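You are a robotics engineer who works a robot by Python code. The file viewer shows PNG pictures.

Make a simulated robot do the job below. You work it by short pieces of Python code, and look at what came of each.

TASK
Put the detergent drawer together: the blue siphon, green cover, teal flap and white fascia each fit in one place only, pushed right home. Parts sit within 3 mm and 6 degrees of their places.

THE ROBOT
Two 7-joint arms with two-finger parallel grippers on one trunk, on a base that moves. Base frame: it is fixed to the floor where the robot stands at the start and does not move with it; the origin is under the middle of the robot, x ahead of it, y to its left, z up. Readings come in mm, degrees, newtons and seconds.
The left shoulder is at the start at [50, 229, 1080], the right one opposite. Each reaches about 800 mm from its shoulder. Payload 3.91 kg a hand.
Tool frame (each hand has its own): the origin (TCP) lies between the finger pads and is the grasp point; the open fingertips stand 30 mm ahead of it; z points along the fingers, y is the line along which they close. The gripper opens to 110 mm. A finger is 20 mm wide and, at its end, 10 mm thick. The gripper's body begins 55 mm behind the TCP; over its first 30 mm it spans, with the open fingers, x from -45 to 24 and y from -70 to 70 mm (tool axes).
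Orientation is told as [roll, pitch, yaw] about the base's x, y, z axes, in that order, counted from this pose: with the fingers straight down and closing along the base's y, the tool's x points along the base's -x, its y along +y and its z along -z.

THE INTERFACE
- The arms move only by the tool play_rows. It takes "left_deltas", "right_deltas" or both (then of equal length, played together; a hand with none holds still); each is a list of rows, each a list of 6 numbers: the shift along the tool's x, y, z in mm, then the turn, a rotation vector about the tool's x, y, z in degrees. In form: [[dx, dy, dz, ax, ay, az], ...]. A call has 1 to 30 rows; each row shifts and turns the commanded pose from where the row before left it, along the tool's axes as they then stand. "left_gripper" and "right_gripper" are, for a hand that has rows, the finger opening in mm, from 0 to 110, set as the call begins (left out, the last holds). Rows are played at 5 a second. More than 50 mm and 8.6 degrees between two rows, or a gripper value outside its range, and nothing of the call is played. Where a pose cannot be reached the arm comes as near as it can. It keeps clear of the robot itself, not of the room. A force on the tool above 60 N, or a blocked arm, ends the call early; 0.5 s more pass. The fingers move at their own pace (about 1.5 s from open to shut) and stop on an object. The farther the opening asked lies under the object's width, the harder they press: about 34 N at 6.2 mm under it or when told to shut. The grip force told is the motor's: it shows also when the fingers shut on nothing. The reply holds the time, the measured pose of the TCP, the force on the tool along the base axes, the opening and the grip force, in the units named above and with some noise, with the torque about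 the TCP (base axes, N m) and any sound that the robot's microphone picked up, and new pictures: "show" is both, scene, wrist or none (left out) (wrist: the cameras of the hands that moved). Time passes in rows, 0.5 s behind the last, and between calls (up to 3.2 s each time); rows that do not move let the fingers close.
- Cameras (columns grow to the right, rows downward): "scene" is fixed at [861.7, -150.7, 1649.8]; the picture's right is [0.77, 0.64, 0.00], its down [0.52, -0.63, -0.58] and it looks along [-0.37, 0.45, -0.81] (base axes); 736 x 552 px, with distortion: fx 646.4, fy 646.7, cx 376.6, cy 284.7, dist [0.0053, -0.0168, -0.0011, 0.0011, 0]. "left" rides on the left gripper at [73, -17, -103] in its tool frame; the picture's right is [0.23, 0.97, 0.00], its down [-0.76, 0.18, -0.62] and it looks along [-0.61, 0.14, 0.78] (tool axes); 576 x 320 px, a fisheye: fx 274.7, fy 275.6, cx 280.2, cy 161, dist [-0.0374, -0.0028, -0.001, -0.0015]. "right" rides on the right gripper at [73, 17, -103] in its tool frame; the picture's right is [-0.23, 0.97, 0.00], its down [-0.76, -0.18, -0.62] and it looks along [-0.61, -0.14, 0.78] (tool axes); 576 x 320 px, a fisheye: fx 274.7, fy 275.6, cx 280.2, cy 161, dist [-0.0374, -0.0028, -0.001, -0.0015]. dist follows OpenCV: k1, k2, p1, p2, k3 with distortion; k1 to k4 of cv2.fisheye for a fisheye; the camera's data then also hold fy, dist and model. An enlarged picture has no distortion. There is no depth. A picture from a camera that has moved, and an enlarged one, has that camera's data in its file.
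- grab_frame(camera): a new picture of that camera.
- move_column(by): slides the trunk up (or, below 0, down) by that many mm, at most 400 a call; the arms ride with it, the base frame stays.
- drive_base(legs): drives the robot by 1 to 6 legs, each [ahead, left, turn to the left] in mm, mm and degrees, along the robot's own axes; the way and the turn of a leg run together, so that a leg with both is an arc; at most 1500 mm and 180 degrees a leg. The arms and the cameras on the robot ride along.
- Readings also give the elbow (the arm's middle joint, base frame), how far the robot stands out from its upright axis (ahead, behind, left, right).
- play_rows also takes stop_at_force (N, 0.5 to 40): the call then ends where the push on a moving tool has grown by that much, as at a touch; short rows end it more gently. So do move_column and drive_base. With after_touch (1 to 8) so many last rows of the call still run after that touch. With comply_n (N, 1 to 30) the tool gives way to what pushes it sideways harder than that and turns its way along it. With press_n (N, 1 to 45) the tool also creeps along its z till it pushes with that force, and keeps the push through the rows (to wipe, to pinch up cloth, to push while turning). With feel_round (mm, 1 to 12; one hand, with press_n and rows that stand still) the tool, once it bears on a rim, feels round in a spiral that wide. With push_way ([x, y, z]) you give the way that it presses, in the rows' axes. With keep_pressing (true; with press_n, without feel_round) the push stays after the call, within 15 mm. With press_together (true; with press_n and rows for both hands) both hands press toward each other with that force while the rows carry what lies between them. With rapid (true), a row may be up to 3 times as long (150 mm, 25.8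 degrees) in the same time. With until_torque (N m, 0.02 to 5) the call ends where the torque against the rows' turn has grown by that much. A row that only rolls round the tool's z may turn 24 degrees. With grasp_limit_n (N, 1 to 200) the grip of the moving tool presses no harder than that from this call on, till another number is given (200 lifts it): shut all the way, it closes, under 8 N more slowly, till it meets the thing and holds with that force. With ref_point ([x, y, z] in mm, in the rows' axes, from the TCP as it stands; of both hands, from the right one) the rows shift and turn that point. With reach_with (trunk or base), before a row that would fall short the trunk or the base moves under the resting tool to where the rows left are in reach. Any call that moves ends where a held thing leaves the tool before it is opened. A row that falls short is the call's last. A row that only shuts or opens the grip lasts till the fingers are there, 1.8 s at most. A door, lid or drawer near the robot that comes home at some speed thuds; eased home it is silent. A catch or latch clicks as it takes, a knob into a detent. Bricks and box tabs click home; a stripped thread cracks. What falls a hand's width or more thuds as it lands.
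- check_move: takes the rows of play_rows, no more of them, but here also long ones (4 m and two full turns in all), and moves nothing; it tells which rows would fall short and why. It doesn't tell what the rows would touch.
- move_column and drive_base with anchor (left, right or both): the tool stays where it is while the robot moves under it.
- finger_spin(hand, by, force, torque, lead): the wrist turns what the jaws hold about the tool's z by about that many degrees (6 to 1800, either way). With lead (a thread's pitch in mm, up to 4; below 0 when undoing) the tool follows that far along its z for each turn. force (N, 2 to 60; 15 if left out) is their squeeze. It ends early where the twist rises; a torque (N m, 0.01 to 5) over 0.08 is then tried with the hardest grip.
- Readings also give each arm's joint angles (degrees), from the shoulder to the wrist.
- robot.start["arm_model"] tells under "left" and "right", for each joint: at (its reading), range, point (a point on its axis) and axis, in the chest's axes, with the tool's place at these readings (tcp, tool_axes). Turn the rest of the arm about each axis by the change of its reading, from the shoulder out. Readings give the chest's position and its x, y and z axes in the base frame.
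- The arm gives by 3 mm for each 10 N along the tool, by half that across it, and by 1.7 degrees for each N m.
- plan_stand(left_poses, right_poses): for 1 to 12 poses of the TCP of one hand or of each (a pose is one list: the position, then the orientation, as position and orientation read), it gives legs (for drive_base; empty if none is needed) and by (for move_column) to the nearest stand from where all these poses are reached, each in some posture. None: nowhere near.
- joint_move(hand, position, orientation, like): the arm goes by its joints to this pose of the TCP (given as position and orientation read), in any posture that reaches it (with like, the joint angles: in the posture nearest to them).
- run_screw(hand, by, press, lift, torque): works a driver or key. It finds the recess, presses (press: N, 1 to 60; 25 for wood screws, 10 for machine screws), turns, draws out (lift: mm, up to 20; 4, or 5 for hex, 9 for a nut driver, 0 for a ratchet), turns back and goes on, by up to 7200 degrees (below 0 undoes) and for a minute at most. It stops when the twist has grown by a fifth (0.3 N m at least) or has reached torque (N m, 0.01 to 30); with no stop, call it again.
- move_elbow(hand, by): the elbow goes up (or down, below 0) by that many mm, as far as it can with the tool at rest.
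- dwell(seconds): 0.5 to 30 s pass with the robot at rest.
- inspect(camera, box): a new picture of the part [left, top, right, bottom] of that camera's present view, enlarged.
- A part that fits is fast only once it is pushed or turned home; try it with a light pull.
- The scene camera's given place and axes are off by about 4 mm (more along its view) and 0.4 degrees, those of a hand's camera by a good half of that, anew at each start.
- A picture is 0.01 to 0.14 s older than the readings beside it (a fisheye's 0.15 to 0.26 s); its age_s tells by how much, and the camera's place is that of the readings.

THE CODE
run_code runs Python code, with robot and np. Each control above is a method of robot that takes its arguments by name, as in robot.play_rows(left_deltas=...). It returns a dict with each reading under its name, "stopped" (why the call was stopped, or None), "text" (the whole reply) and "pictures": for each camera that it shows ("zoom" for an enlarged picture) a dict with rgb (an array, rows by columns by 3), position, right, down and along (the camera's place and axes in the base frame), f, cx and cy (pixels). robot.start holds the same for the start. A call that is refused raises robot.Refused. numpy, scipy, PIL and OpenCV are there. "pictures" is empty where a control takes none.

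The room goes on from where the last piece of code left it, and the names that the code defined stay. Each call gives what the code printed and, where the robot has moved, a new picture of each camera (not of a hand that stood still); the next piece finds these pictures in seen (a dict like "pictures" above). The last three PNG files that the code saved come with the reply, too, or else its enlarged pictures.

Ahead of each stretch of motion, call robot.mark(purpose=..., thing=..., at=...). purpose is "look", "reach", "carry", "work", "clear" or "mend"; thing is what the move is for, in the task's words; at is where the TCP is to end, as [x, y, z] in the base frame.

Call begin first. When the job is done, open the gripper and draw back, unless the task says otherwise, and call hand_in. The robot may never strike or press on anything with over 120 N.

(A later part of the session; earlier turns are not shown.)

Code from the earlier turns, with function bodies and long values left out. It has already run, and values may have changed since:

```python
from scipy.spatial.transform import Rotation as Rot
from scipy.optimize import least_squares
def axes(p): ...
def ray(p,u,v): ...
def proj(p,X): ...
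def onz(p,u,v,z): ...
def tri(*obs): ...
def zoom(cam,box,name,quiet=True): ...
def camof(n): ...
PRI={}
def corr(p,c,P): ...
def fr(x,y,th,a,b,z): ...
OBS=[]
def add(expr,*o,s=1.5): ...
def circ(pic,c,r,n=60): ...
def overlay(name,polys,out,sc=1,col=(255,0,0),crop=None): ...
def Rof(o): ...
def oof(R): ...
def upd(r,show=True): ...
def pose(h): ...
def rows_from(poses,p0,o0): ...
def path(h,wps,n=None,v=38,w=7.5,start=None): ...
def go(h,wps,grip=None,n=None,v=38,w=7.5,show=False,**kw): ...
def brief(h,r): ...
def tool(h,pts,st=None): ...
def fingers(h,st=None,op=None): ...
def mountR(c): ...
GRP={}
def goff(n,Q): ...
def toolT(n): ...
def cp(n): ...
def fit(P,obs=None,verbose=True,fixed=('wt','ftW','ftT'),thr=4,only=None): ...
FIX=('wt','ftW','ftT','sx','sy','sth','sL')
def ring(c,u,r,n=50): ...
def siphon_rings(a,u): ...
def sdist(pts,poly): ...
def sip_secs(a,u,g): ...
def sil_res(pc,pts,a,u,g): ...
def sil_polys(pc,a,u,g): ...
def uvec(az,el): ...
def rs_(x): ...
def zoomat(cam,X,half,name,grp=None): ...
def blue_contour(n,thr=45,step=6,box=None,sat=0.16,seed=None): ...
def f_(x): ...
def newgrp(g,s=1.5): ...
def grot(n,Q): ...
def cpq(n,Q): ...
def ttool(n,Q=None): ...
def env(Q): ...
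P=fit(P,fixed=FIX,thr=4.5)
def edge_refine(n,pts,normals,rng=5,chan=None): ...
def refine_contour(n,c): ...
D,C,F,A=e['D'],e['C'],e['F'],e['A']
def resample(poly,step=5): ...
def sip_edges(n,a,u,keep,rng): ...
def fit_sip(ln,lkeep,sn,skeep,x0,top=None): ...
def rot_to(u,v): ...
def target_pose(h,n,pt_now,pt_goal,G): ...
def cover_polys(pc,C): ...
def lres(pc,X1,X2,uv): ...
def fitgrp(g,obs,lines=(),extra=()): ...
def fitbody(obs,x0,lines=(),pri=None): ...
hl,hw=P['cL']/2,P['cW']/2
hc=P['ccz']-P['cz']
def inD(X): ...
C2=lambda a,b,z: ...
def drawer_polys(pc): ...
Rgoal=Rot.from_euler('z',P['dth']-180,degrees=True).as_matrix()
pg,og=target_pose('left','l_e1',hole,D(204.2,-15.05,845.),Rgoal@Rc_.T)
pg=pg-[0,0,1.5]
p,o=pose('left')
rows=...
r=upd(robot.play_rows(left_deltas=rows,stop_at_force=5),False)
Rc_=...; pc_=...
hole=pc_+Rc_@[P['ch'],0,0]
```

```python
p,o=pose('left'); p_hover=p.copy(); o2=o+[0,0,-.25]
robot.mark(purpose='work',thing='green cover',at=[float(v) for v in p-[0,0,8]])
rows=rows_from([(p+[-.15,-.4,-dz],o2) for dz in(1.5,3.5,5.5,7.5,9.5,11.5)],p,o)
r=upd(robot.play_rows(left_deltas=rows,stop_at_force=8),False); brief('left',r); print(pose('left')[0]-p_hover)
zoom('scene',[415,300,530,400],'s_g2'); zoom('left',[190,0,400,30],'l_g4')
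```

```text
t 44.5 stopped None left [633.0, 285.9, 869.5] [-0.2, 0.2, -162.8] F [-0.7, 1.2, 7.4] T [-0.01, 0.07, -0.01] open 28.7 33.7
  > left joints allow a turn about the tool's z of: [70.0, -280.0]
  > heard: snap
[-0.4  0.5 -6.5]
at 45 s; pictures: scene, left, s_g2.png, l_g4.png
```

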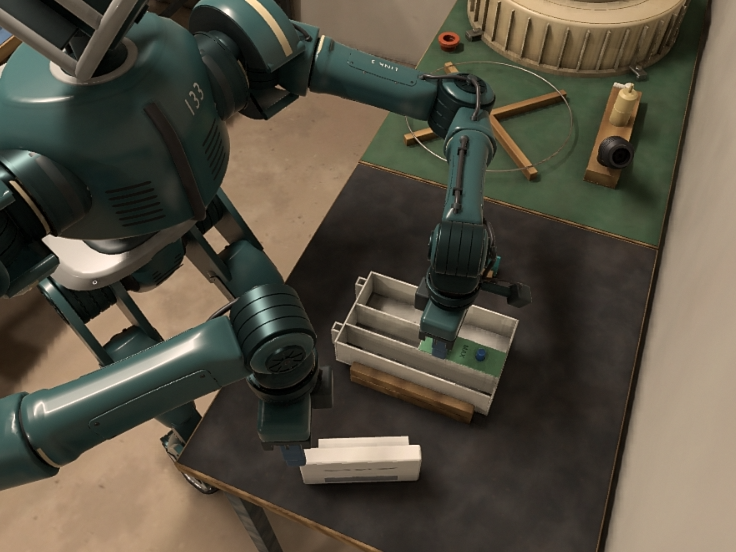

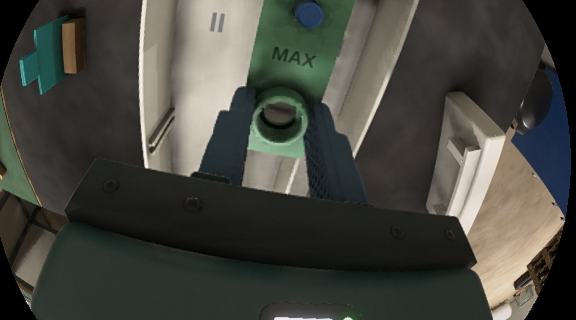

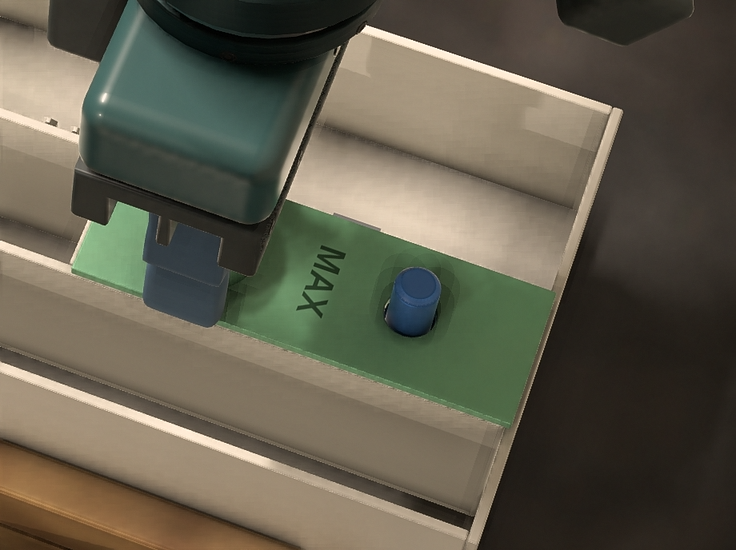

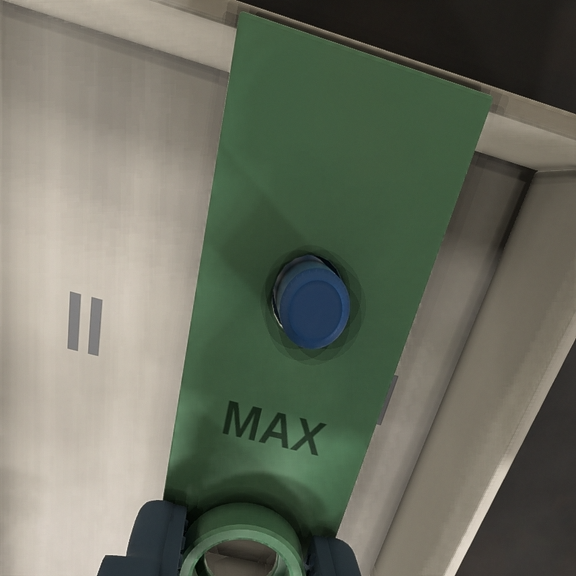

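```python
p,o=pose('left'); p_home=p.copy()
rows=rows_from([(p+[0,0,dz],o) for dz in(-2,-3.5,-3.5,-1,2,4.5,5.8,5.8,5.8,5.8)],p,o)
r=upd(robot.play_rows(left_deltas=rows),False); brief('left',r); print(pose('left')[0]-p_home,r.get('left_mean force'))
zoom('scene',[415,300,530,400],'s_g3')
```

```text
t 46.6 stopped None left [633.0, 285.9, 869.5] [-0.2, 0.1, -162.8] F [-0.8, -0.5, -5.7] T [-0.05, -0.04, -0.03] open 28.7 34.0
  > left joints allow a turn about the tool's z of: [70.0, -280.0]
[0. 0. 0.] [0.27, -0.6, -4.79]
at 47 s; pictures: scene, s_g3.png
```

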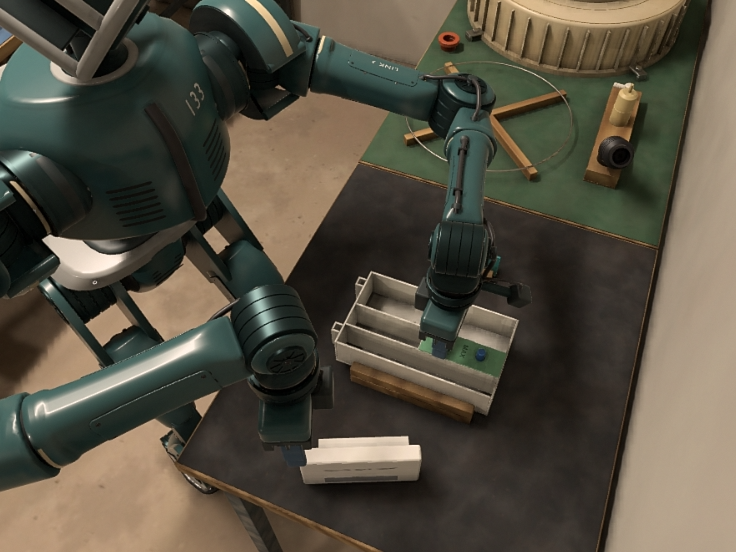

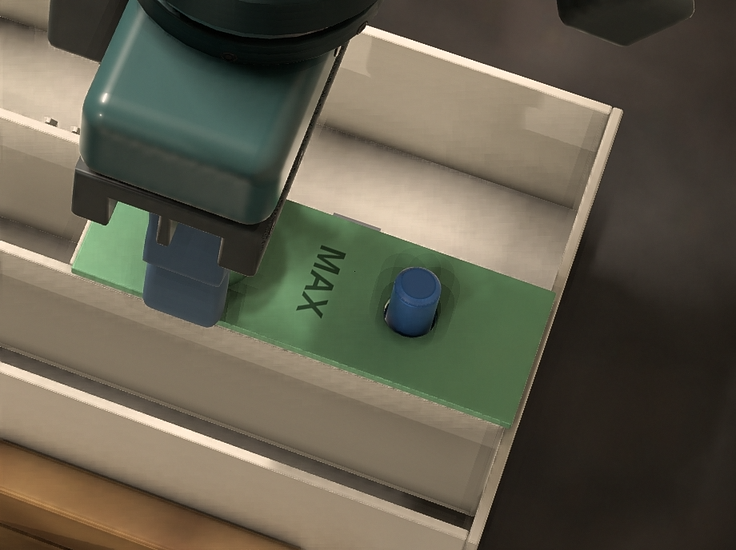

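```python
p,o=pose('left')
up=p+[-2,5,32]
robot.mark(purpose='clear',thing='green cover',at=[float(v) for v in up])
rows=rows_from([(p+[0,0,-2],o)]*3+[(p+[0,0,6],o),(p+[-.5,1,19],o),(up,o)],p,o)
r=upd(robot.play_rows(left_deltas=rows,left_gripper=42),False); brief('left',r)
fg=F(0,0,842.5); o_f=[0,0,P['fth']-180]
robot.mark(purpose='reach',thing='teal flap',at=[float(v) for v in fg])
rows=path('left',[([600,390,908],o_f),(fg+[0,0,38],o_f)])+[[0]*6]
c=robot.check_move(left_deltas=rows); print(len(rows),c['text'])
if 'every row' in c['text']:
    r=upd(robot.play_rows(left_deltas=rows,left_gripper=28),False); brief('left',r); print(r['left_joint angles'],r['left_elbow'])
    zoom('left',[215,20,355,160],'l_h1'); GRP['l_h1']='gL11'; newgrp('gL11')
    zoom('scene',[440,205,530,295],'s_h1')
    zoom('scene',[405,300,530,400],'s_h2')
```

```text
t 48.2 stopped None left [630.1, 289.9, 903.1] [-0.2, 0.1, -162.8] F [-0.1, -0.1, 0.9] T [-0.01, -0.01, -0.03] open 41.8 0.1
  > left joints allow a turn about the tool's z of: [70.0, -270.0]
10 every row is in reach
t 50.5 stopped None left [568.3, 484.8, 878.7] [0.0, 0.2, -162.3] F [0.5, 0.4, 0.2] T [-0.03, -0.04, -0.03] open 27.6 0.0
  > left joints allow a turn about the tool's z of: [50.0, -290.0]
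[71.9, 68.3, -71.1, 109.8, 84.4, -94.0, -122.1] [324.8, 663.8, 1050.0]
at 51 s; pictures: scene, left, l_h1.png, s_h1.png, s_h2.png
```

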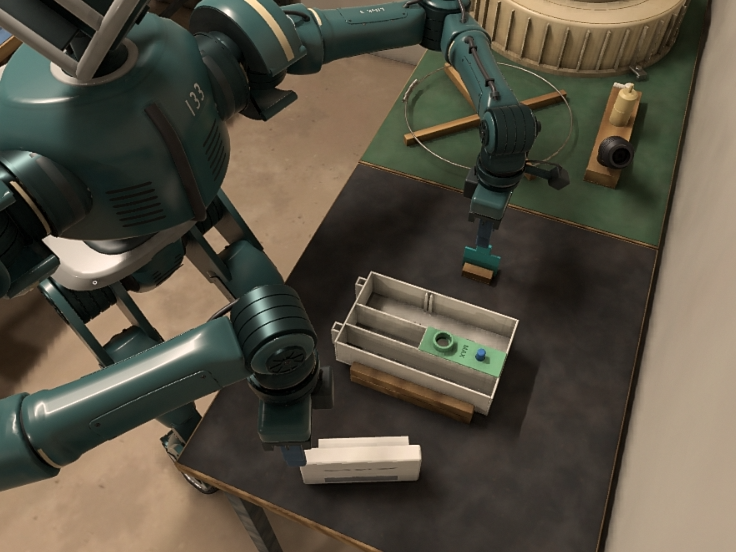

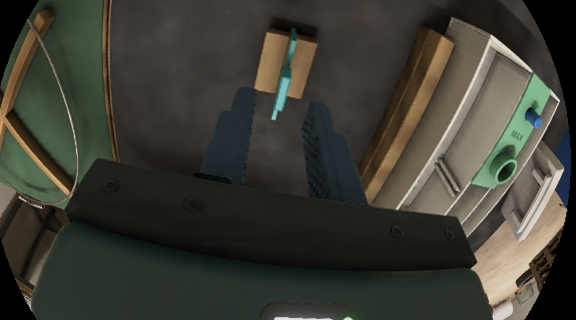

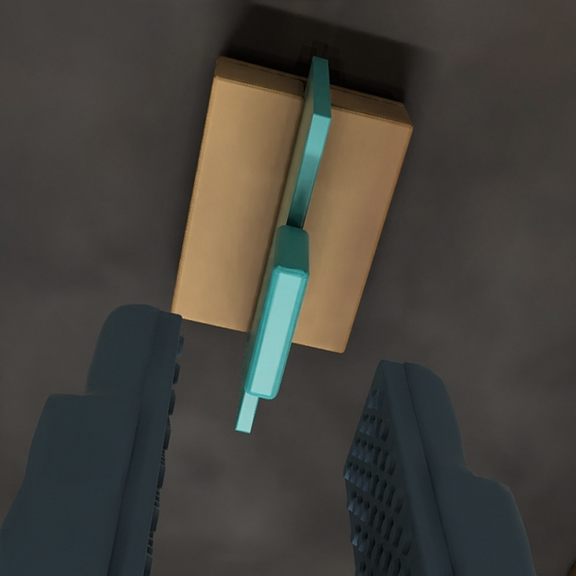

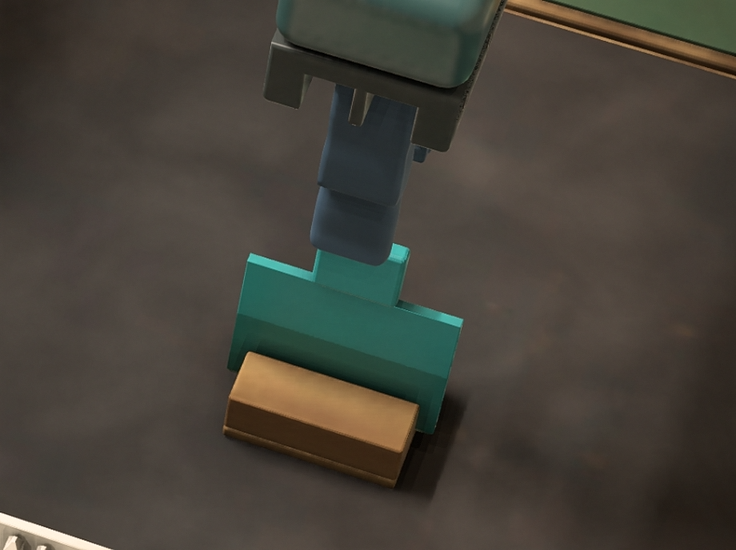

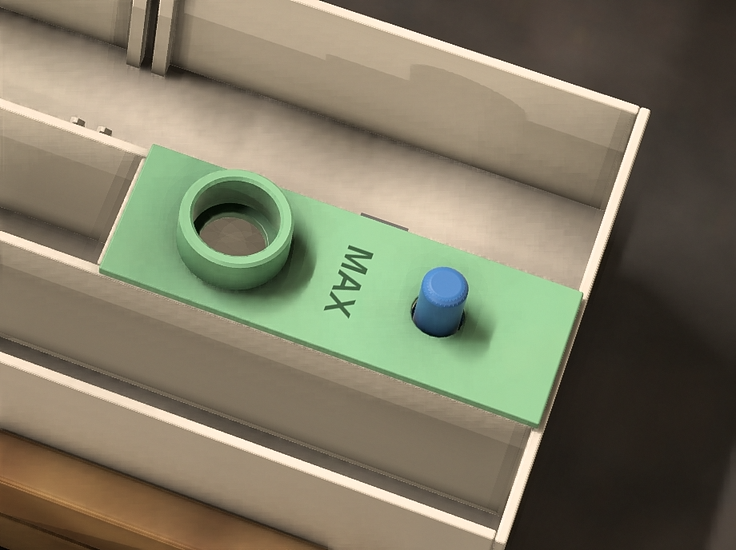

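```python
zoom('left',[400,100,490,215],'l_h2'); GRP['l_h2']='gL11'
fw_,ft_=P['fW']/2,1.5; fh=P['fz']-P['fzb']; th_=P['ftz']-P['fz']
fl_obs=[((fw_,ft_,0),'l_h1',313,115),((fw_,-ft_,0),'l_h1',331,118),((fw_,ft_,-fh),'l_h1',313,57),((fw_,-ft_,-fh),'l_h1',328,60),((-fw_,ft_,0),'l_h1',235,430),((-fw_,-ft_,0),'l_h1',251,433),((0,0,th_),'l_h1',276,332),
 ((-fw_,-ft_,0),'s_h1',246,261),((-fw_,ft_,0),'s_h1',250,253),((fw_,-ft_,0),'s_h1',459,327),((fw_,ft_,0),'s_h1',463,319),((-fw_,-ft_,-fh),'s_h1',227,370),((fw_,-ft_,-fh),'s_h1',433,433)]
def fitboth(g,body,x0,obs=(),lines=(),blines=(),pri=None,sig=1.5):
    keys=[g+'_'+k for k in 'xyzabc']
    def f(x):
        Q=dict(P); Q.update(zip(keys,x[6:])); e_=env(Q); R=Rot.from_euler('xyz',x[3:6],degrees=True).as_matrix()
        cams={}
        def cc(n):
            if n not in cams: cams[n]=cpq(n,Q)
            return cams[n]
        r=[(proj(cc(n),x[:3]+R@np.array(X,float))[0]-[u,v]) for X,n,u,v in body]
        r+=[lres(cc(n),x[:3]+R@np.array(X1,float),x[:3]+R@np.array(X2,float),uv) for X1,X2,n,uv in blines]
        r+=[(proj(cc(n),eval(ex,e_))[0]-[u,v]) for ex,n,u,v in obs]
        r+=[lres(cc(n),eval(e1,e_),eval(e2,e_),uv) for e1,e2,n,uv in lines]
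        ex=[(Q[k]-PRI[k][0])/PRI[k][1] for k in keys]
        if pri is not None: ex+=list(pri(x,Q))
        f.k=len(ex)
        return np.r_[np.concatenate(r)/sig,ex]
    s=least_squares(f,np.r_[x0,[P[k] for k in keys]],loss='soft_l1',f_scale=2); P.update(zip(keys,map(float,s.x[6:])))
    sd=np.sqrt(np.diag(np.linalg.pinv(s.jac.T@s.jac)))
    print('body',s.x[:6],'±',sd[:6],'grp',s.x[6:]); print('res',np.round(s.fun[:-f.k]*sig,1))
    return s.x[:3],Rot.from_euler('xyz',s.x[3:6],degrees=True).as_matrix()
pf,Rf=fitboth('gL11',fl_obs,[P['fx'],P['fy'],P['fz'],0,0,P['fth']],pri=lambda x,Q:[(x[2]-P['fz'])/.4])
pt,Rt=ttool('l_h1'); print('plate top in tool',(pf-pt)@Rt,'tab',(pf+Rf@[0,0,10]-pt)@Rt,oof(Rt),pt,pose('left')[0])
```

```text
body [569.02 484.01 811.17  -1.91   0.18  17.54] ± [0.25 0.37 0.38 0.29 0.24 0.25] grp [-1.03  1.01  1.46  0.07 -0.01  0.01]
res [ 0.7 -1.   0.4  0.7 -0.8 -1.  -1.5 -0.1  0.9 -0.7 -0.5 -0.5  0.2  3.9  1.1 -1.4  0.4 -1.1  1.3 -0.7  0.3 -0.6 -1.6  1.8 -2.1  4.6]
plate top in tool [ 0.91  1.95 69.6 ] tab [ 0.99  1.61 59.6 ] [  -0.04    0.27 -162.39] [567.25 485.44 880.76] [568.3 484.8 878.7]
at 51 s; pictures: l_h2.png
```

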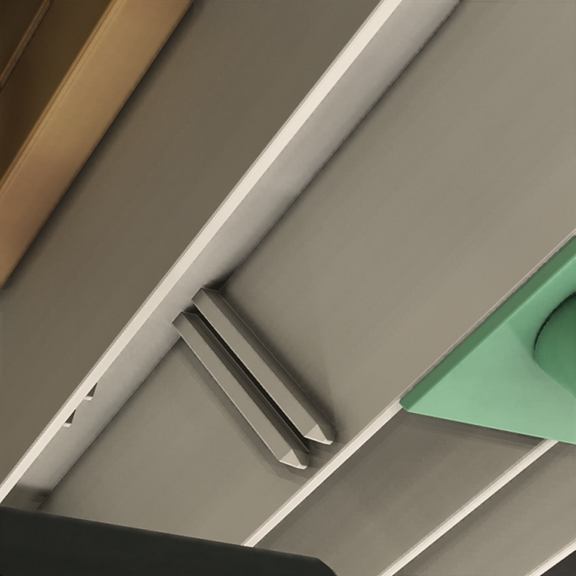

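```python
p,o=pose('left'); goal=pf+Rf@[0,0,-41]; goal[2]=pf[2]+30.5
pg=p+(goal-pt); og=[0,0,o[2]+(17.54-180-oof(Rt)[2])]
robot.mark(purpose='reach',thing='teal flap',at=[float(v) for v in pg])
r=go('left',[(pg+[0,0,18],og),(pg,og)],n=7,stop_at_force=6)
if not r['stopped']:
    r=upd(robot.play_rows(left_deltas=[[0]*6],left_gripper=0),False); brief('left',r)
zoom('left',[215,20,355,160],'l_h3'); GRP['l_h3']='gL12'; newgrp('gL12'); zoom('scene',[440,205,530,295],'s_h3')
```

```text
t 52.7 stopped None left [570.1, 479.9, 841.3] [0.0, -0.2, -162.7] F [-0.4, 0.4, -0.2] T [0.02, 0.02, 0.0] open 27.6 0.2
  > left joints allow a turn about the tool's z of: [50.0, -290.0]
t 53.5 stopped None left [570.1, 480.1, 841.7] [0.0, -0.2, -162.7] F [-0.2, 0.7, 0.7] T [0.02, 0.0, 0.03] open 4.8 34.0
  > left joints allow a turn about the tool's z of: [50.0, -290.0]
at 54 s; pictures: scene, left, l_h3.png, s_h3.png
```

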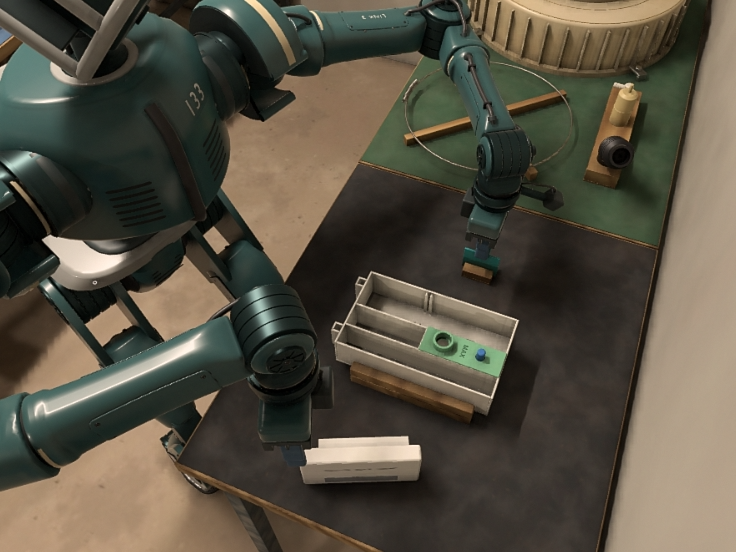

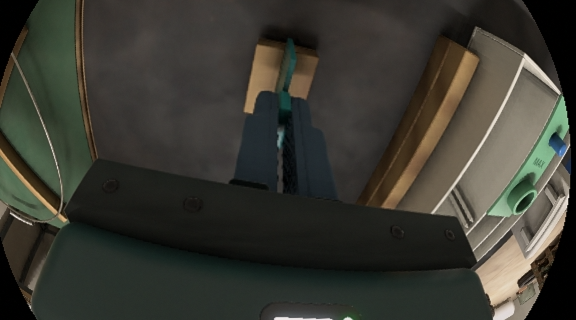

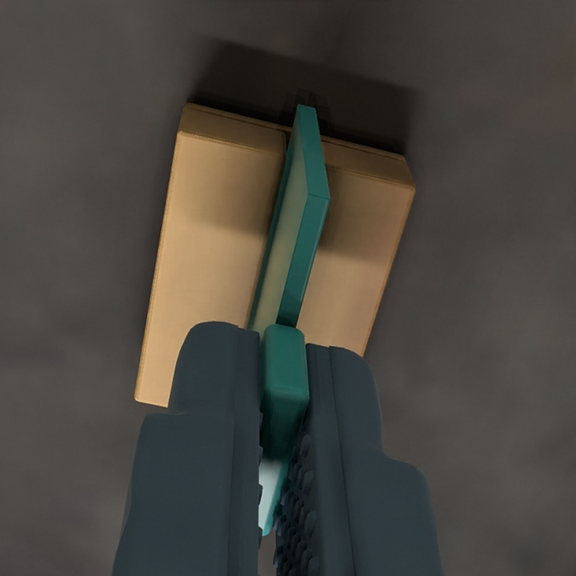

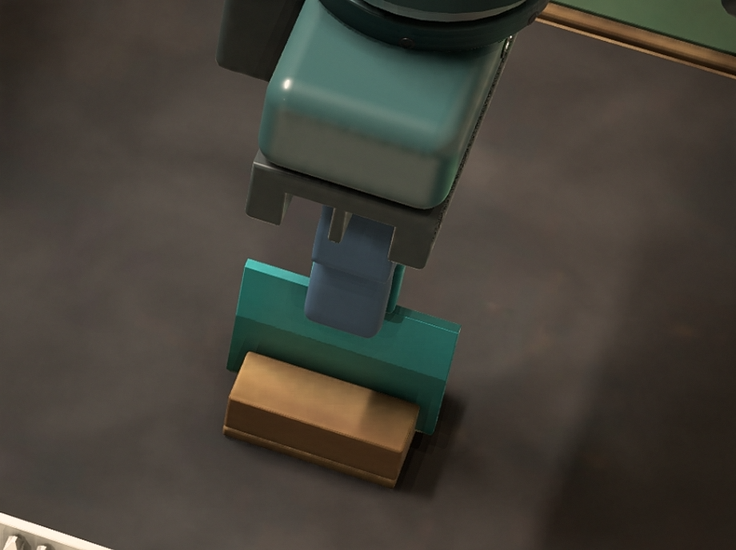

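```python
p,o=pose('left'); sa_=(P['ra1']+P['ra2'])/2; sb_=(P['b1']+1.2+P['W']/2-2.4)/2
fg=D(sa_,sb_,921.5); o_f=[0,0,P['dth']-90]
rows=rows_from([(p+[0,0,dz],o) for dz in(3,10,21)],p,o)
rows+=path('left',[(p+[0,-12,62],o+[0,0,14]),([569,395,928],[0,0,-104]),(fg,o_f)],start=(p+[0,0,21],o))+[[0]*6]*2
print(np.max([np.linalg.norm(x[:3]) for x in rows]),np.max([np.linalg.norm(x[3:]) for x in rows]))
c=robot.check_move(left_deltas=rows); print(len(rows),c['text'])
if 'every row' in c['text']:
    robot.mark(purpose='carry',thing='teal flap',at=[float(v) for v in D(sa_,sb_,862.)])
    r=upd(robot.play_rows(left_deltas=rows),False); brief('left',r); print(r['left_joint angles'],r['left_elbow'])
    zoom('left',[225,10,355,130],'l_i1'); zoom('left',[110,0,460,170],'l_i2'); GRP['l_i1']=GRP['l_i2']='gL13'; newgrp('gL13')
    zoom('scene',[395,260,465,340],'s_i1')
```

```text
18.647240284382153 6.94027558227258
21 every row is in reach
t 57.8 stopped None left [570.1, 321.2, 922.0] [-0.1, -0.1, -72.4] F [0.2, 0.4, -0.2] T [-0.03, 0.0, -0.01] open 4.8 33.8
  > left joints allow a turn about the tool's z of: [160.0, -180.0]
[78.5, 43.0, -70.2, 111.1, 86.5, -104.0, -6.2] [435.5, 580.6, 1039.7]
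at 58 s; pictures: scene, left, l_i1.png, l_i2.png, s_i1.png
```

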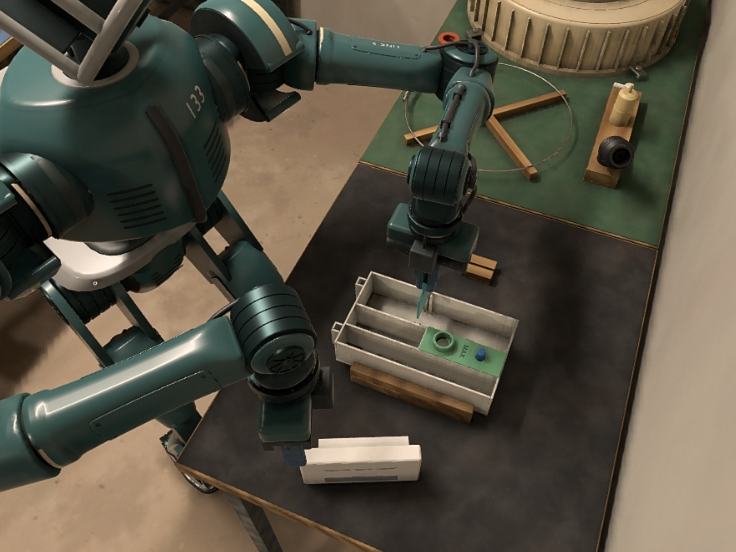

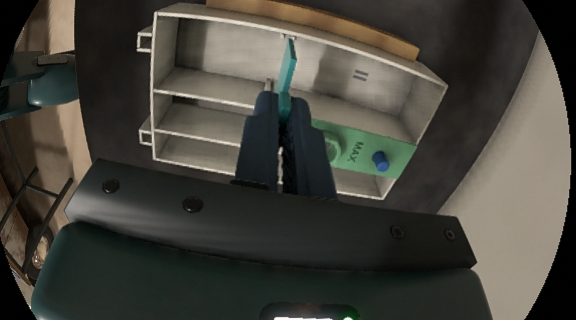

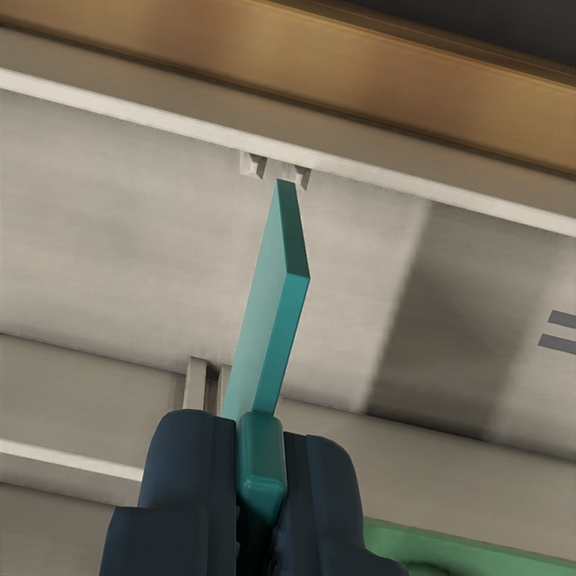

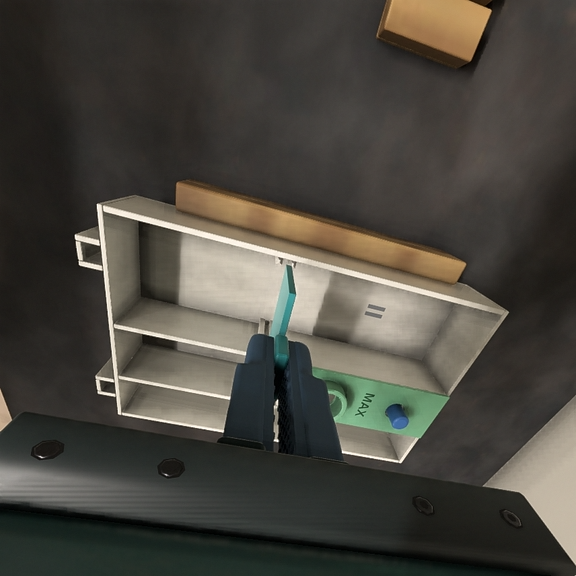

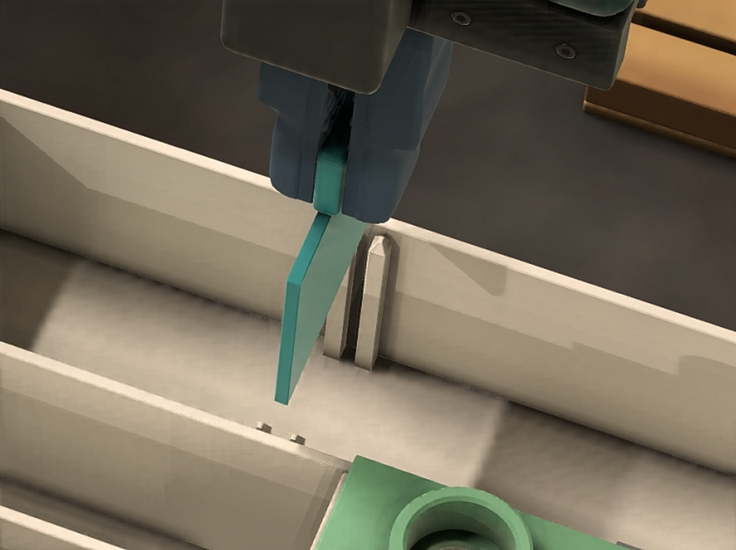

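```python
zoom('left',[265,20,315,70],'l_i3'); zoom('left',[128,5,190,70],'l_i4'); zoom('left',[128,110,185,170],'l_i5')
for n in['l_i3','l_i4','l_i5']: GRP[n]='gL13'
```

```text
at 58 s; pictures: l_i3.png, l_i4.png, l_i5.png
```

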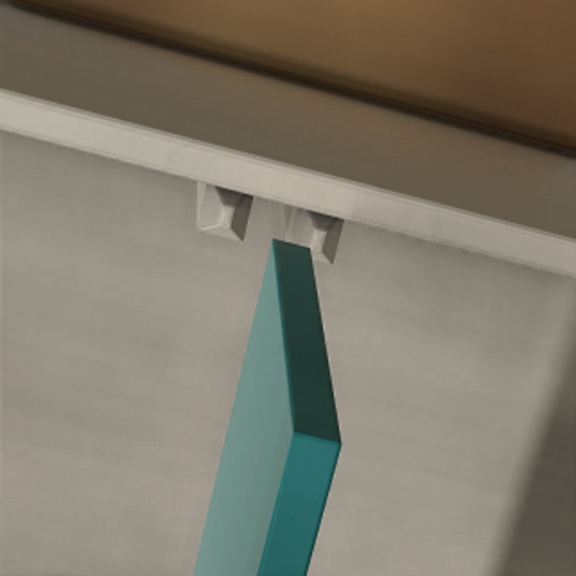

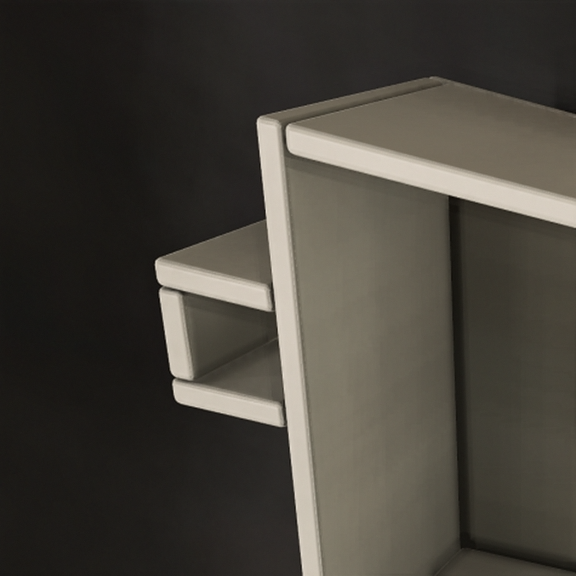

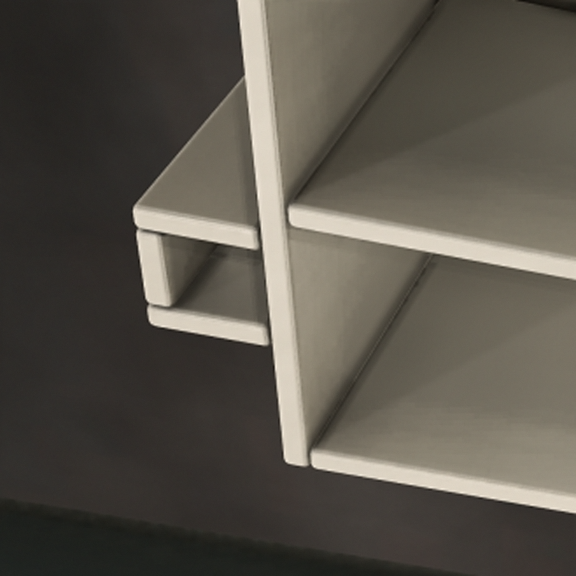

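```python
P.update(swt=2.5,sft=2.5,rtb=65.)
for ex,n,u,v in [('D(-sa,sbo,szt)','l_i4',153,259),('D(-sa,sbi,szt)','l_i4',173,403),('D(0,sbo,szt)','l_i4',270,286),('D(0,sbi,szt)','l_i4',287,428),
 ('D(0,sbo-swt,szt)','l_i4',273,310),('D(0,sbi+swt,szt)','l_i4',284,402),('D(-sa+sft,sbo-swt,szt)','l_i4',183,291),('D(-sa+sft,sbi+swt,szt)','l_i4',192,381),('D(0,W/2,zt)','l_i4',256,117),('D(0,W/2,zb)','l_i4',432,76),
 ('D(-sa,-sbi,szt)','l_i5',132,205),('D(-sa,-sbo,szt)','l_i5',148,325),('D(0,-sbi,szt)','l_i5',257,225),('D(0,-sbo,szt)','l_i5',270,346),('D(0,-sbi-swt,szt)','l_i5',259,249),('D(0,-sbo+swt,szt)','l_i5',267,323),
 ('D(-sa+sft,-sbi-swt,szt)','l_i5',160,234),('D(-sa+sft,-sbo+swt,szt)','l_i5',171,307),('D(0,-W/2,zt)','l_i5',284,464),('D(wt,b2,zt)','l_i5',289,215),
 ('D(ra1,rtb,rz)','l_i3',226,219),('D(ra2,rtb,rz)','l_i3',318,242),('D(ra2,rtb,rz)','s_i1',381,238),('D(ra1,rb2,rz)','s_i1',263,425),('D(ra2,rb2,rz)','s_i1',297,437)]: add(ex,(n,u,v))
add('D(L,W/2,zt)',('l_i2',510,312),s=.8); add('D(L,-W/2,zt)',('l_i2',402,463),s=.8); add('D(0,W/2,zt)',('l_i2',96,204),s=.8); add('D(spa,spb,852.4)',('l_i2',400,422),s=1.)
used={GRP[o[2]] for o in OBS if o[2] in GRP}
FIX2=FIX+tuple(k for k in P if k[0]=='g' and k.split('_')[0] not in used)
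P=fit(P,fixed=FIX2,thr=4.5,only=('d','L','W','z','s','b','ra','rb','rt','rz','l_','r_','gL13','a','pg'))
e=env(P); D,C,F,A=e['D'],e['C'],e['F'],e['A']
fl=[((fw_,ft_,0),'l_i3',294,432),((fw_,-ft_,0),'l_i3',342,443),((fw_,ft_,-fh),'l_i3',273,239),((fw_,-ft_,-fh),'l_i3',311,248),
 ((-fw_,ft_,0),'s_i1',288,281),((-fw_,-ft_,0),'s_i1',300,285),((-fw_,ft_,-fh),'s_i1',275,401),((-fw_,-ft_,-fh),'s_i1',287,405)]
bl=[((fw_,-ft_,0),(0,-ft_,0),'l_i1',[(274,414)]),((fw_,ft_,0),(0,ft_,0),'l_i1',[(253,410)]),((fw_,ft_,-fh),(0,ft_,-fh),'l_i1',[(222,412)]),((-fw_,ft_,0),(0,ft_,0),'s_i1',[(318,213)]),((-fw_,-ft_,-fh),(0,-ft_,-fh),'s_i1',[(326,315)])]
pf,Rf=fitbody(fl,[570,320,890,0,0,107.5],lines=bl)
pt,Rt=ttool('l_i1'); print('in tool',(pf-pt)@Rt,oof(Rt))
sa_=(P['ra1']+P['ra2'])/2; sb_=(P['b1']+1.2+P['W']/2-2.4)/2
print('slot',sa_,sb_,[inD(pf+Rf@np.array(X)) for X in[(fw_,0,-fh),(-fw_,0,-fh),(fw_,0,0),(-fw_,0,0)]])
```

```text
dx=484.66±0.6; dy=255.00±0.6; dth=17.56±0.1; L=238.96±0.6; W=139.52±0.4; zt=834.62±0.7; zb=780.62±0.9; sa=13.14±0.1; sbo=52.74±0.1; sbi=37.26±0.1; szt=834.77±0.7; szb=795.16±0.8; zT=762.09±1.1; ax=646.58±0.8; ay=82.39±0.8; ath=41.81±0.1; aW=158.85±0.6; aT=21.82±0.4; az=836.31±0.9; abW=119.99±0.4; abD=14.13±0.3; abz=831.13±0.8; s_tx=3.71±1.6; s_ty=-0.74±1.5; s_tz=1.13±2.1; s_rx=0.20±0.1; s_ry=-0.05±0.1; s_rz=-0.35±0.1; l_tx=-0.15±0.3; l_ty=2.54±0.3; l_tz=1.94±0.6; l_rx=-0.23±0.1; l_ry=0.03±0.1; l_rz=-0.05±0.1; r_tx=-2.11±0.3; r_ty=0.04±0.3; r_tz=6.03±0.4; r_rx=0.09±0.1; r_ry=0.07±0.1; r_rz=-0.00±0.1; ao=4.95±0.2; pg1=-39.83±0.3; pg2=50.28±0.3; pgw=9.17±0.2; pgb=13.86±0.3; pgf=4.99±0.4; pgz=798.73±0.9; abT=5.06±0.3; b1=3.99±0.2; b2=-34.67±0.2; ad=118.29±0.3; spa=204.25±0.5; spz=819.58±0.8; ra1=96.08±0.3; ra2=103.82±0.3; rb=65.14±0.4; rz=833.33±0.8; spb=-14.81±0.2; zf=783.49±0.9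; rb2=7.71±0.3; pgz2=798.52±0.9; gL13_x=0.63±0.6; gL13_y=-0.85±0.7; gL13_z=-1.28±0.7; gL13_a=-0.01±0.1; gL13_b=0.04±0.1; gL13_c=-0.04±0.1; swt=2.79±0.1; sft=2.80±0.1; rtb=64.50±0.2
rms 1.7005869692391908
   D(-sa,sbi,szt) r_d1 [-9.14  5.07]
   D(-sa,-sbo,szt) r_d1 [-5.21  3.22]
   F(0,0,ftz) l_parts [-4.21  3.09]
   F(-fW/2,-fT/2,fzb) l_parts [ 6.59 -4.24]
   A(ao-abW/2,aT/2+abD,abz) r_f1 [1.69 6.29]
   A(aW/2,-aT/2,az) s_fascia [-2.45  7.29]
   D(ra1,rb,rz) r_d2 [0.81 6.02]
   D(ra2,rb,rz) r_d2 [1.31 5.36]
   T('l_s5',-fw,15.75+fo,fzz) l_s5 [ 1.66 -6.74]
   D(0,-sbi,szt) l_i5 [2.44 5.3 ]
   D(wt,b2,zt) l_i5 [-7.45 -1.13]
body [569.62 320.56 893.05   0.11   0.72 107.27] res [ 0.12  0.05  0.45  1.11  0.19 -0.97 -0.44 -0.16  0.09 -4.29  1.73 -3.63 -0.75  5.39  0.34  5.94  0.44  1.49  1.39 -0.35  4.42]
in tool [ 0.7  -0.3  28.12] [ -0.27  -0.08 -72.39]
slot 99.94975645231443 36.273748315931506 [array([100.83,  66.39, 844.3 ]), array([100.53,   6.15, 845.06]), array([100.92,  67.  , 892.67]), array([100.63,   6.76, 893.43])]
at 58 s; pictures: none, as the robot has not moved
```

```python
for n,uv in[('l_i3',(0,128)),('l_i3',(200,178)),('l_i3',(575,273)),('l_i3',(0,89)),('l_i3',(575,238)),('l_i1',(0,440)),('l_i1',(143,468)),('l_i1',(0,452)),('s_i1',(0,342)),('s_i1',(0,353)),('s_i1',(0,89)),('s_i1',(0,100))]:
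    print(n,uv,inD(onz(cp(n),*uv,P['zt'])))
def box_polys(pc,p,R,lo,hi):
    out=[]
    for ax in range(3):
        o1,o2=[i for i in range(3) if i!=ax]
        for s1 in(lo,hi):
            for s2 in(lo,hi):
                a=np.zeros(3);a[o1]=s1[o1];a[o2]=s2[o2];b=a.copy();a[ax]=lo[ax];b[ax]=hi[ax]
                out.append(proj(pc,[p+R@a,p+R@b]))
    return out
for n in['l_i3','s_i1']: overlay(n,box_polys(cp(n),pf,Rf,(-fw_,-ft_,-fh),(fw_,ft_,0))+drawer_polys(cp(n)),'o_'+n,1.6)
```

```text
l_i3 (0, 128) [ 76.99  67.07 834.62]
l_i3 (200, 178) [ 93.25  67.21 834.62]
l_i3 (575, 273) [124.93  67.4  834.62]
l_i3 (0, 89) [ 76.52  69.79 834.62]
l_i3 (575, 238) [124.03  69.93 834.62]
l_i1 (0, 440) [ 59.07   5.66 834.62]
l_i1 (143, 468) [ 87.42   6.2  834.62]
l_i1 (0, 452) [ 59.3    3.07 834.62]
s_i1 (0, 342) [ 35.61   5.47 834.62]
s_i1 (0, 353) [ 36.71   2.79 834.62]
s_i1 (0, 89) [  9.14  69.86 834.62]
s_i1 (0, 100) [ 10.34  66.95 834.62]
at 58 s; pictures: o_l_i3.png, o_s_i1.png
```

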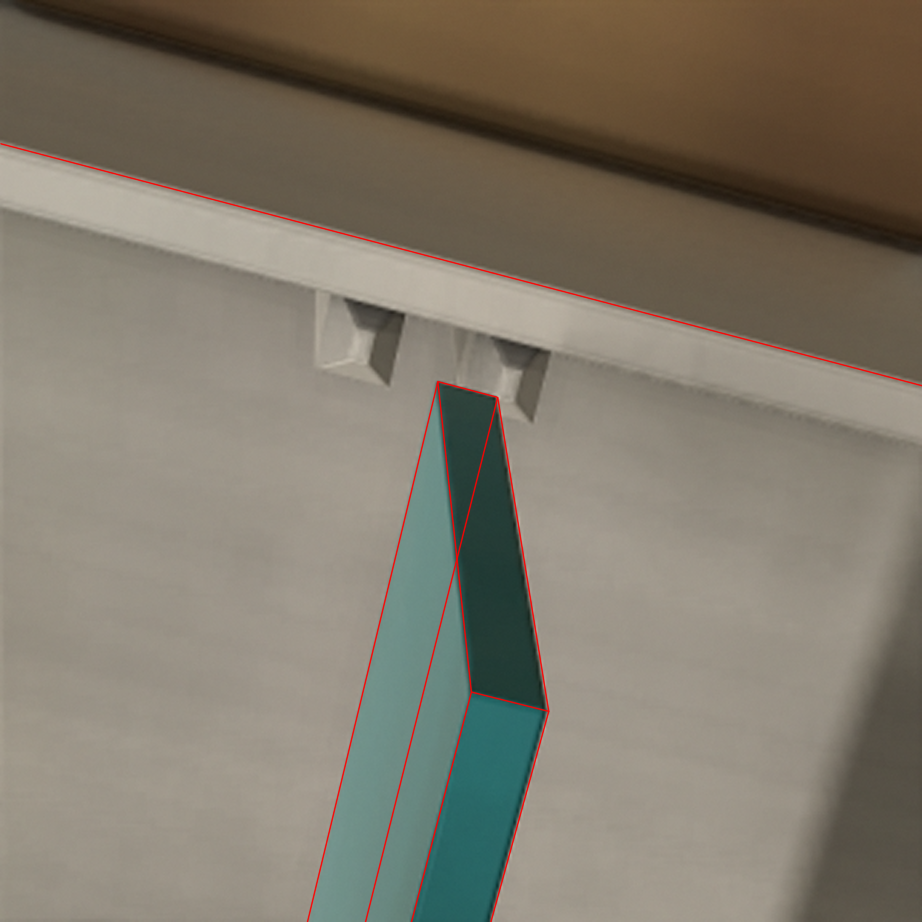

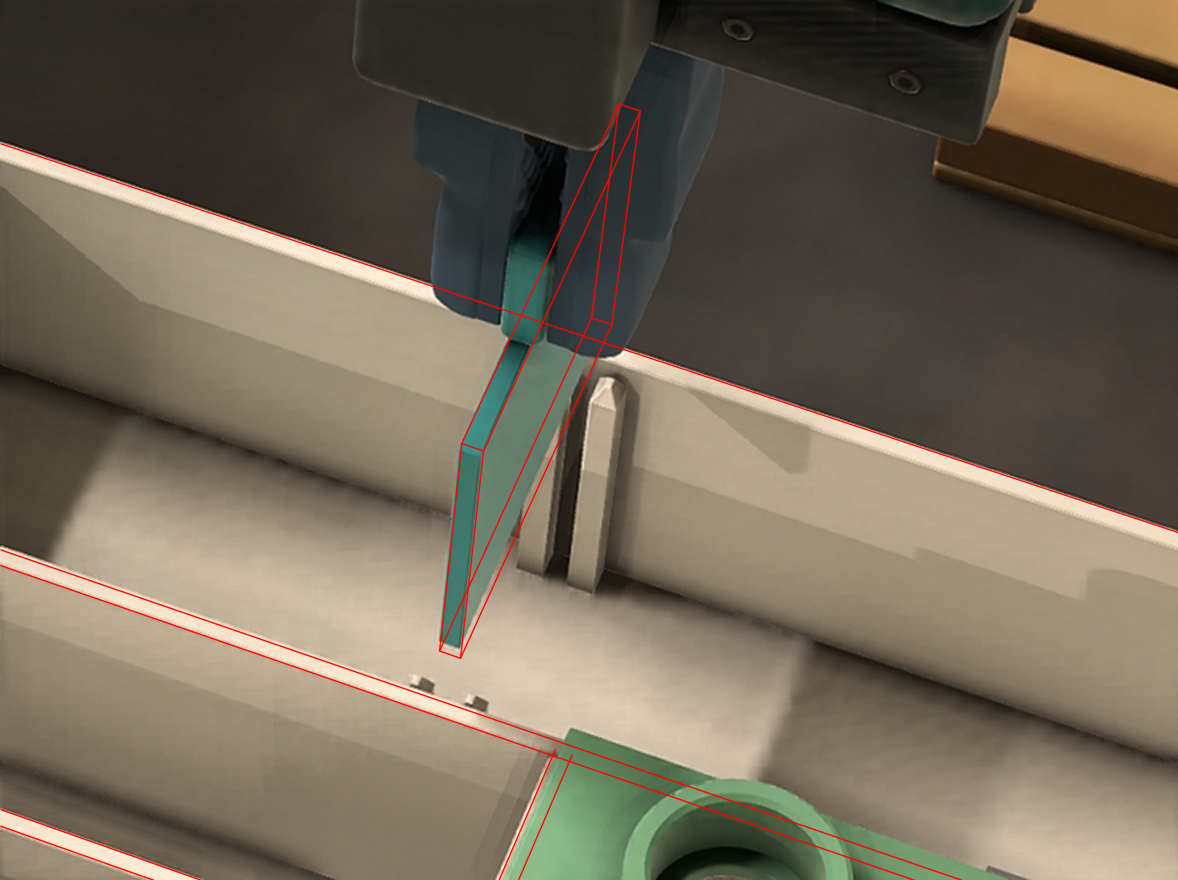

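```python
def flapfit(mk,x0):
    def f(x):
        R=Rot.from_euler('xyz',x[3:6],degrees=True).as_matrix(); obs,lines=mk(x[6],x[7])
        r=[proj(cp(n),x[:3]+R@np.array(X,float))[0]-[u,v] for X,n,u,v in obs]
        r+=[lres(cp(n),x[:3]+R@np.array(X1,float),x[:3]+R@np.array(X2,float),uv) for X1,X2,n,uv in lines]
        return np.r_[np.concatenate(r),(x[7]-30.1)/.15]
    s=least_squares(f,x0,loss='soft_l1',f_scale=2); print(s.x,np.sqrt(np.diag(np.linalg.inv(s.jac.T@s.jac))),np.round(s.fun,1)); return s.x
mk=lambda fh,fw_:([((fw_,ft_,0),'l_i3',294,432),((fw_,-ft_,0),'l_i3',342,443),((fw_,ft_,-fh),'l_i3',273,239),((fw_,-ft_,-fh),'l_i3',311,248),
 ((-fw_,ft_,0),'s_i1',288,281),((-fw_,-ft_,0),'s_i1',300,285),((-fw_,ft_,-fh),'s_i1',275,401),((-fw_,-ft_,-fh),'s_i1',287,405)],
 [((fw_,-ft_,0),(0,-ft_,0),'l_i1',[(274,414)]),((fw_,ft_,0),(0,ft_,0),'l_i1',[(253,410)]),((fw_,ft_,-fh),(0,ft_,-fh),'l_i1',[(222,412)]),((-fw_,ft_,0),(0,ft_,0),'s_i1',[(318,213)]),((-fw_,-ft_,-fh),(0,-ft_,-fh),'s_i1',[(326,315)])])
x=flapfit(mk,[570,320,890,0,0,107.5,45,30.1]); pf=x[:3]; Rf=Rot.from_euler('xyz',x[3:6],degrees=True).as_matrix(); fh,fw_=x[6:8]
print('in tool',(pf-pt)@Rt,[inD(pf+Rf@np.array(X)) for X in[(fw_,0,-fh),(-fw_,0,-fh),(fw_,0,0),(-fw_,0,0)]])
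```

```text
[569.72 320.39 892.53   0.4    0.05 107.35  45.55  30.28] [0.06 0.08 0.38 0.08 0.1  0.14 0.29 0.17] [ 0.1 -0.3  0.4  0.6  0.  -0.4 -0.1  0.5 -0.3 -0.4  1.3  0.3 -0.5 -0.5  0.6  0.1  0.6  1.5  1.3  0.6  1.9  1.2]
in tool [ 0.51 -0.24 28.64] [array([100.61,  66.93, 846.96]), array([100.4 ,   6.36, 847.01]), array([100.93,  66.97, 892.5 ]), array([100.72,   6.4 , 892.55])]
at 58 s; pictures: none, as the robot has not moved
```

```python
bot=pf+Rf@[0,0,-fh]; Rgoal=Rot.from_euler('z',P['dth']+90,degrees=True).as_matrix()
pg,og=target_pose('left','l_i1',bot,D(99.9,36.45,bot[2]),Rgoal@Rf.T); p,o=pose('left'); print(pg-p,og-o); p_hover=p.copy()
robot.mark(purpose='work',thing='teal flap',at=[float(v) for v in pg-[0,0,63.5]])
rows=rows_from([(pg-[0,0,dz],og) for dz in(2,5,8,11,14,17,21,26,31,36,41,46,51,55,58)],p,o)
r=upd(robot.play_rows(left_deltas=rows,stop_at_force=6),False); brief('left',r); print(pose('left')[0]-p_hover)
zoom('left',[245,20,335,110],'l_j1'); GRP['l_j1']='gL14'; newgrp('gL14'); zoom('scene',[395,270,465,350],'s_j1')
```

```text
[-0.99 -0.59  0.  ] [0.4  0.05 0.2 ]
t 61.2 stopped None left [569.5, 319.0, 861.9] [0.2, -0.1, -72.4] F [0.6, -0.4, 0.7] T [-0.06, 0.02, 0.0] open 4.8 34.0
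  > left joints allow a turn about the tool's z of: [160.0, -180.0]
[ -0.6  -2.2 -60.1]
at 61 s; pictures: scene, left, l_j1.png, s_j1.png
```

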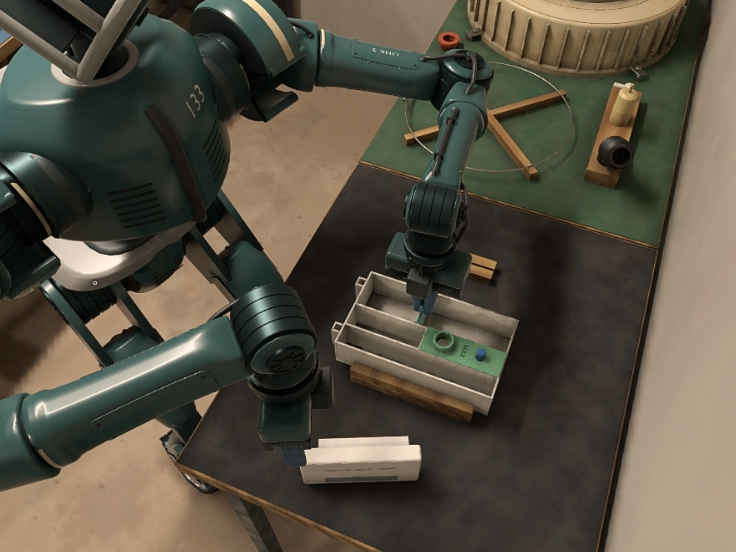

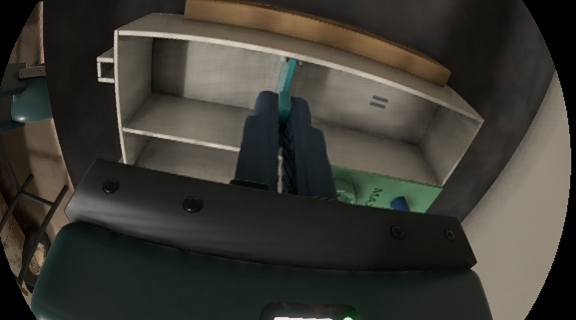

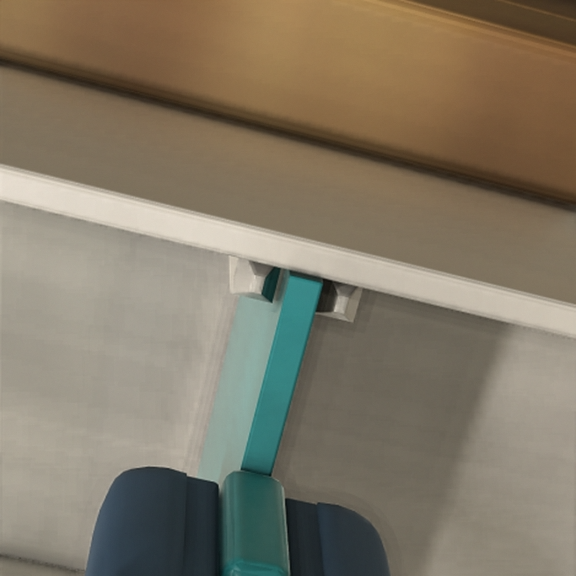

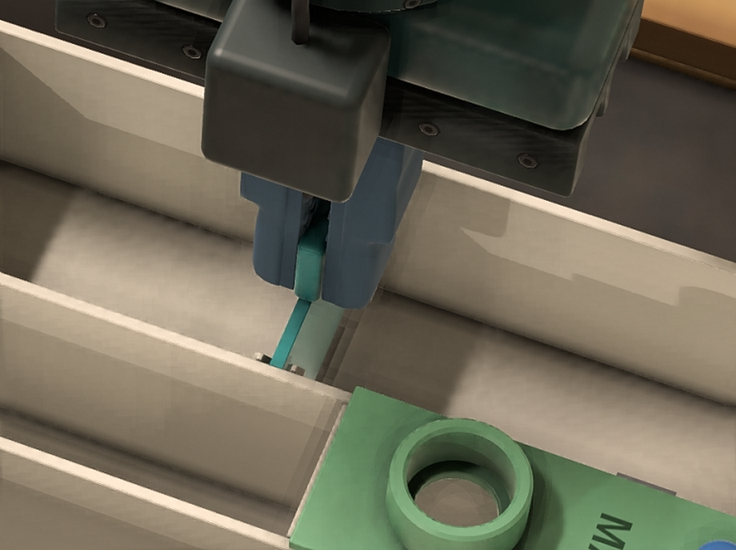

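```python
p,o=pose('left')
rows=rows_from([(p-[0,0,dz],o) for dz in(2,4,6,8,10,11.5,12.5)],p,o)
r=upd(robot.play_rows(left_deltas=rows,stop_at_force=18),False); brief('left',r); print(pose('left')[0]-p_hover)
zoom('scene',[395,270,465,350],'s_j2')
```

```text
t 63.3 stopped stopped in row 7 (left hand): the force on the tool changed by as much as was asked; the commanded pose now lies on the row's line, as far along as the tool got left [568.8, 318.4, 861.0] [0.2, -0.1, -72.4] F [-0.1, 0.3, 4.0] T [-0.02, -0.06, -0.02] open 4.8 35.1
  > left joints allow a turn about the tool's z of: [160.0, -180.0]
  > stopped in row 7 (left hand): the force on the tool changed by as much as was asked; the commanded pose now lies on the row's line, as far along as the tool got
[ -1.3  -2.8 -61. ]
at 63 s; pictures: scene, s_j2.png
```

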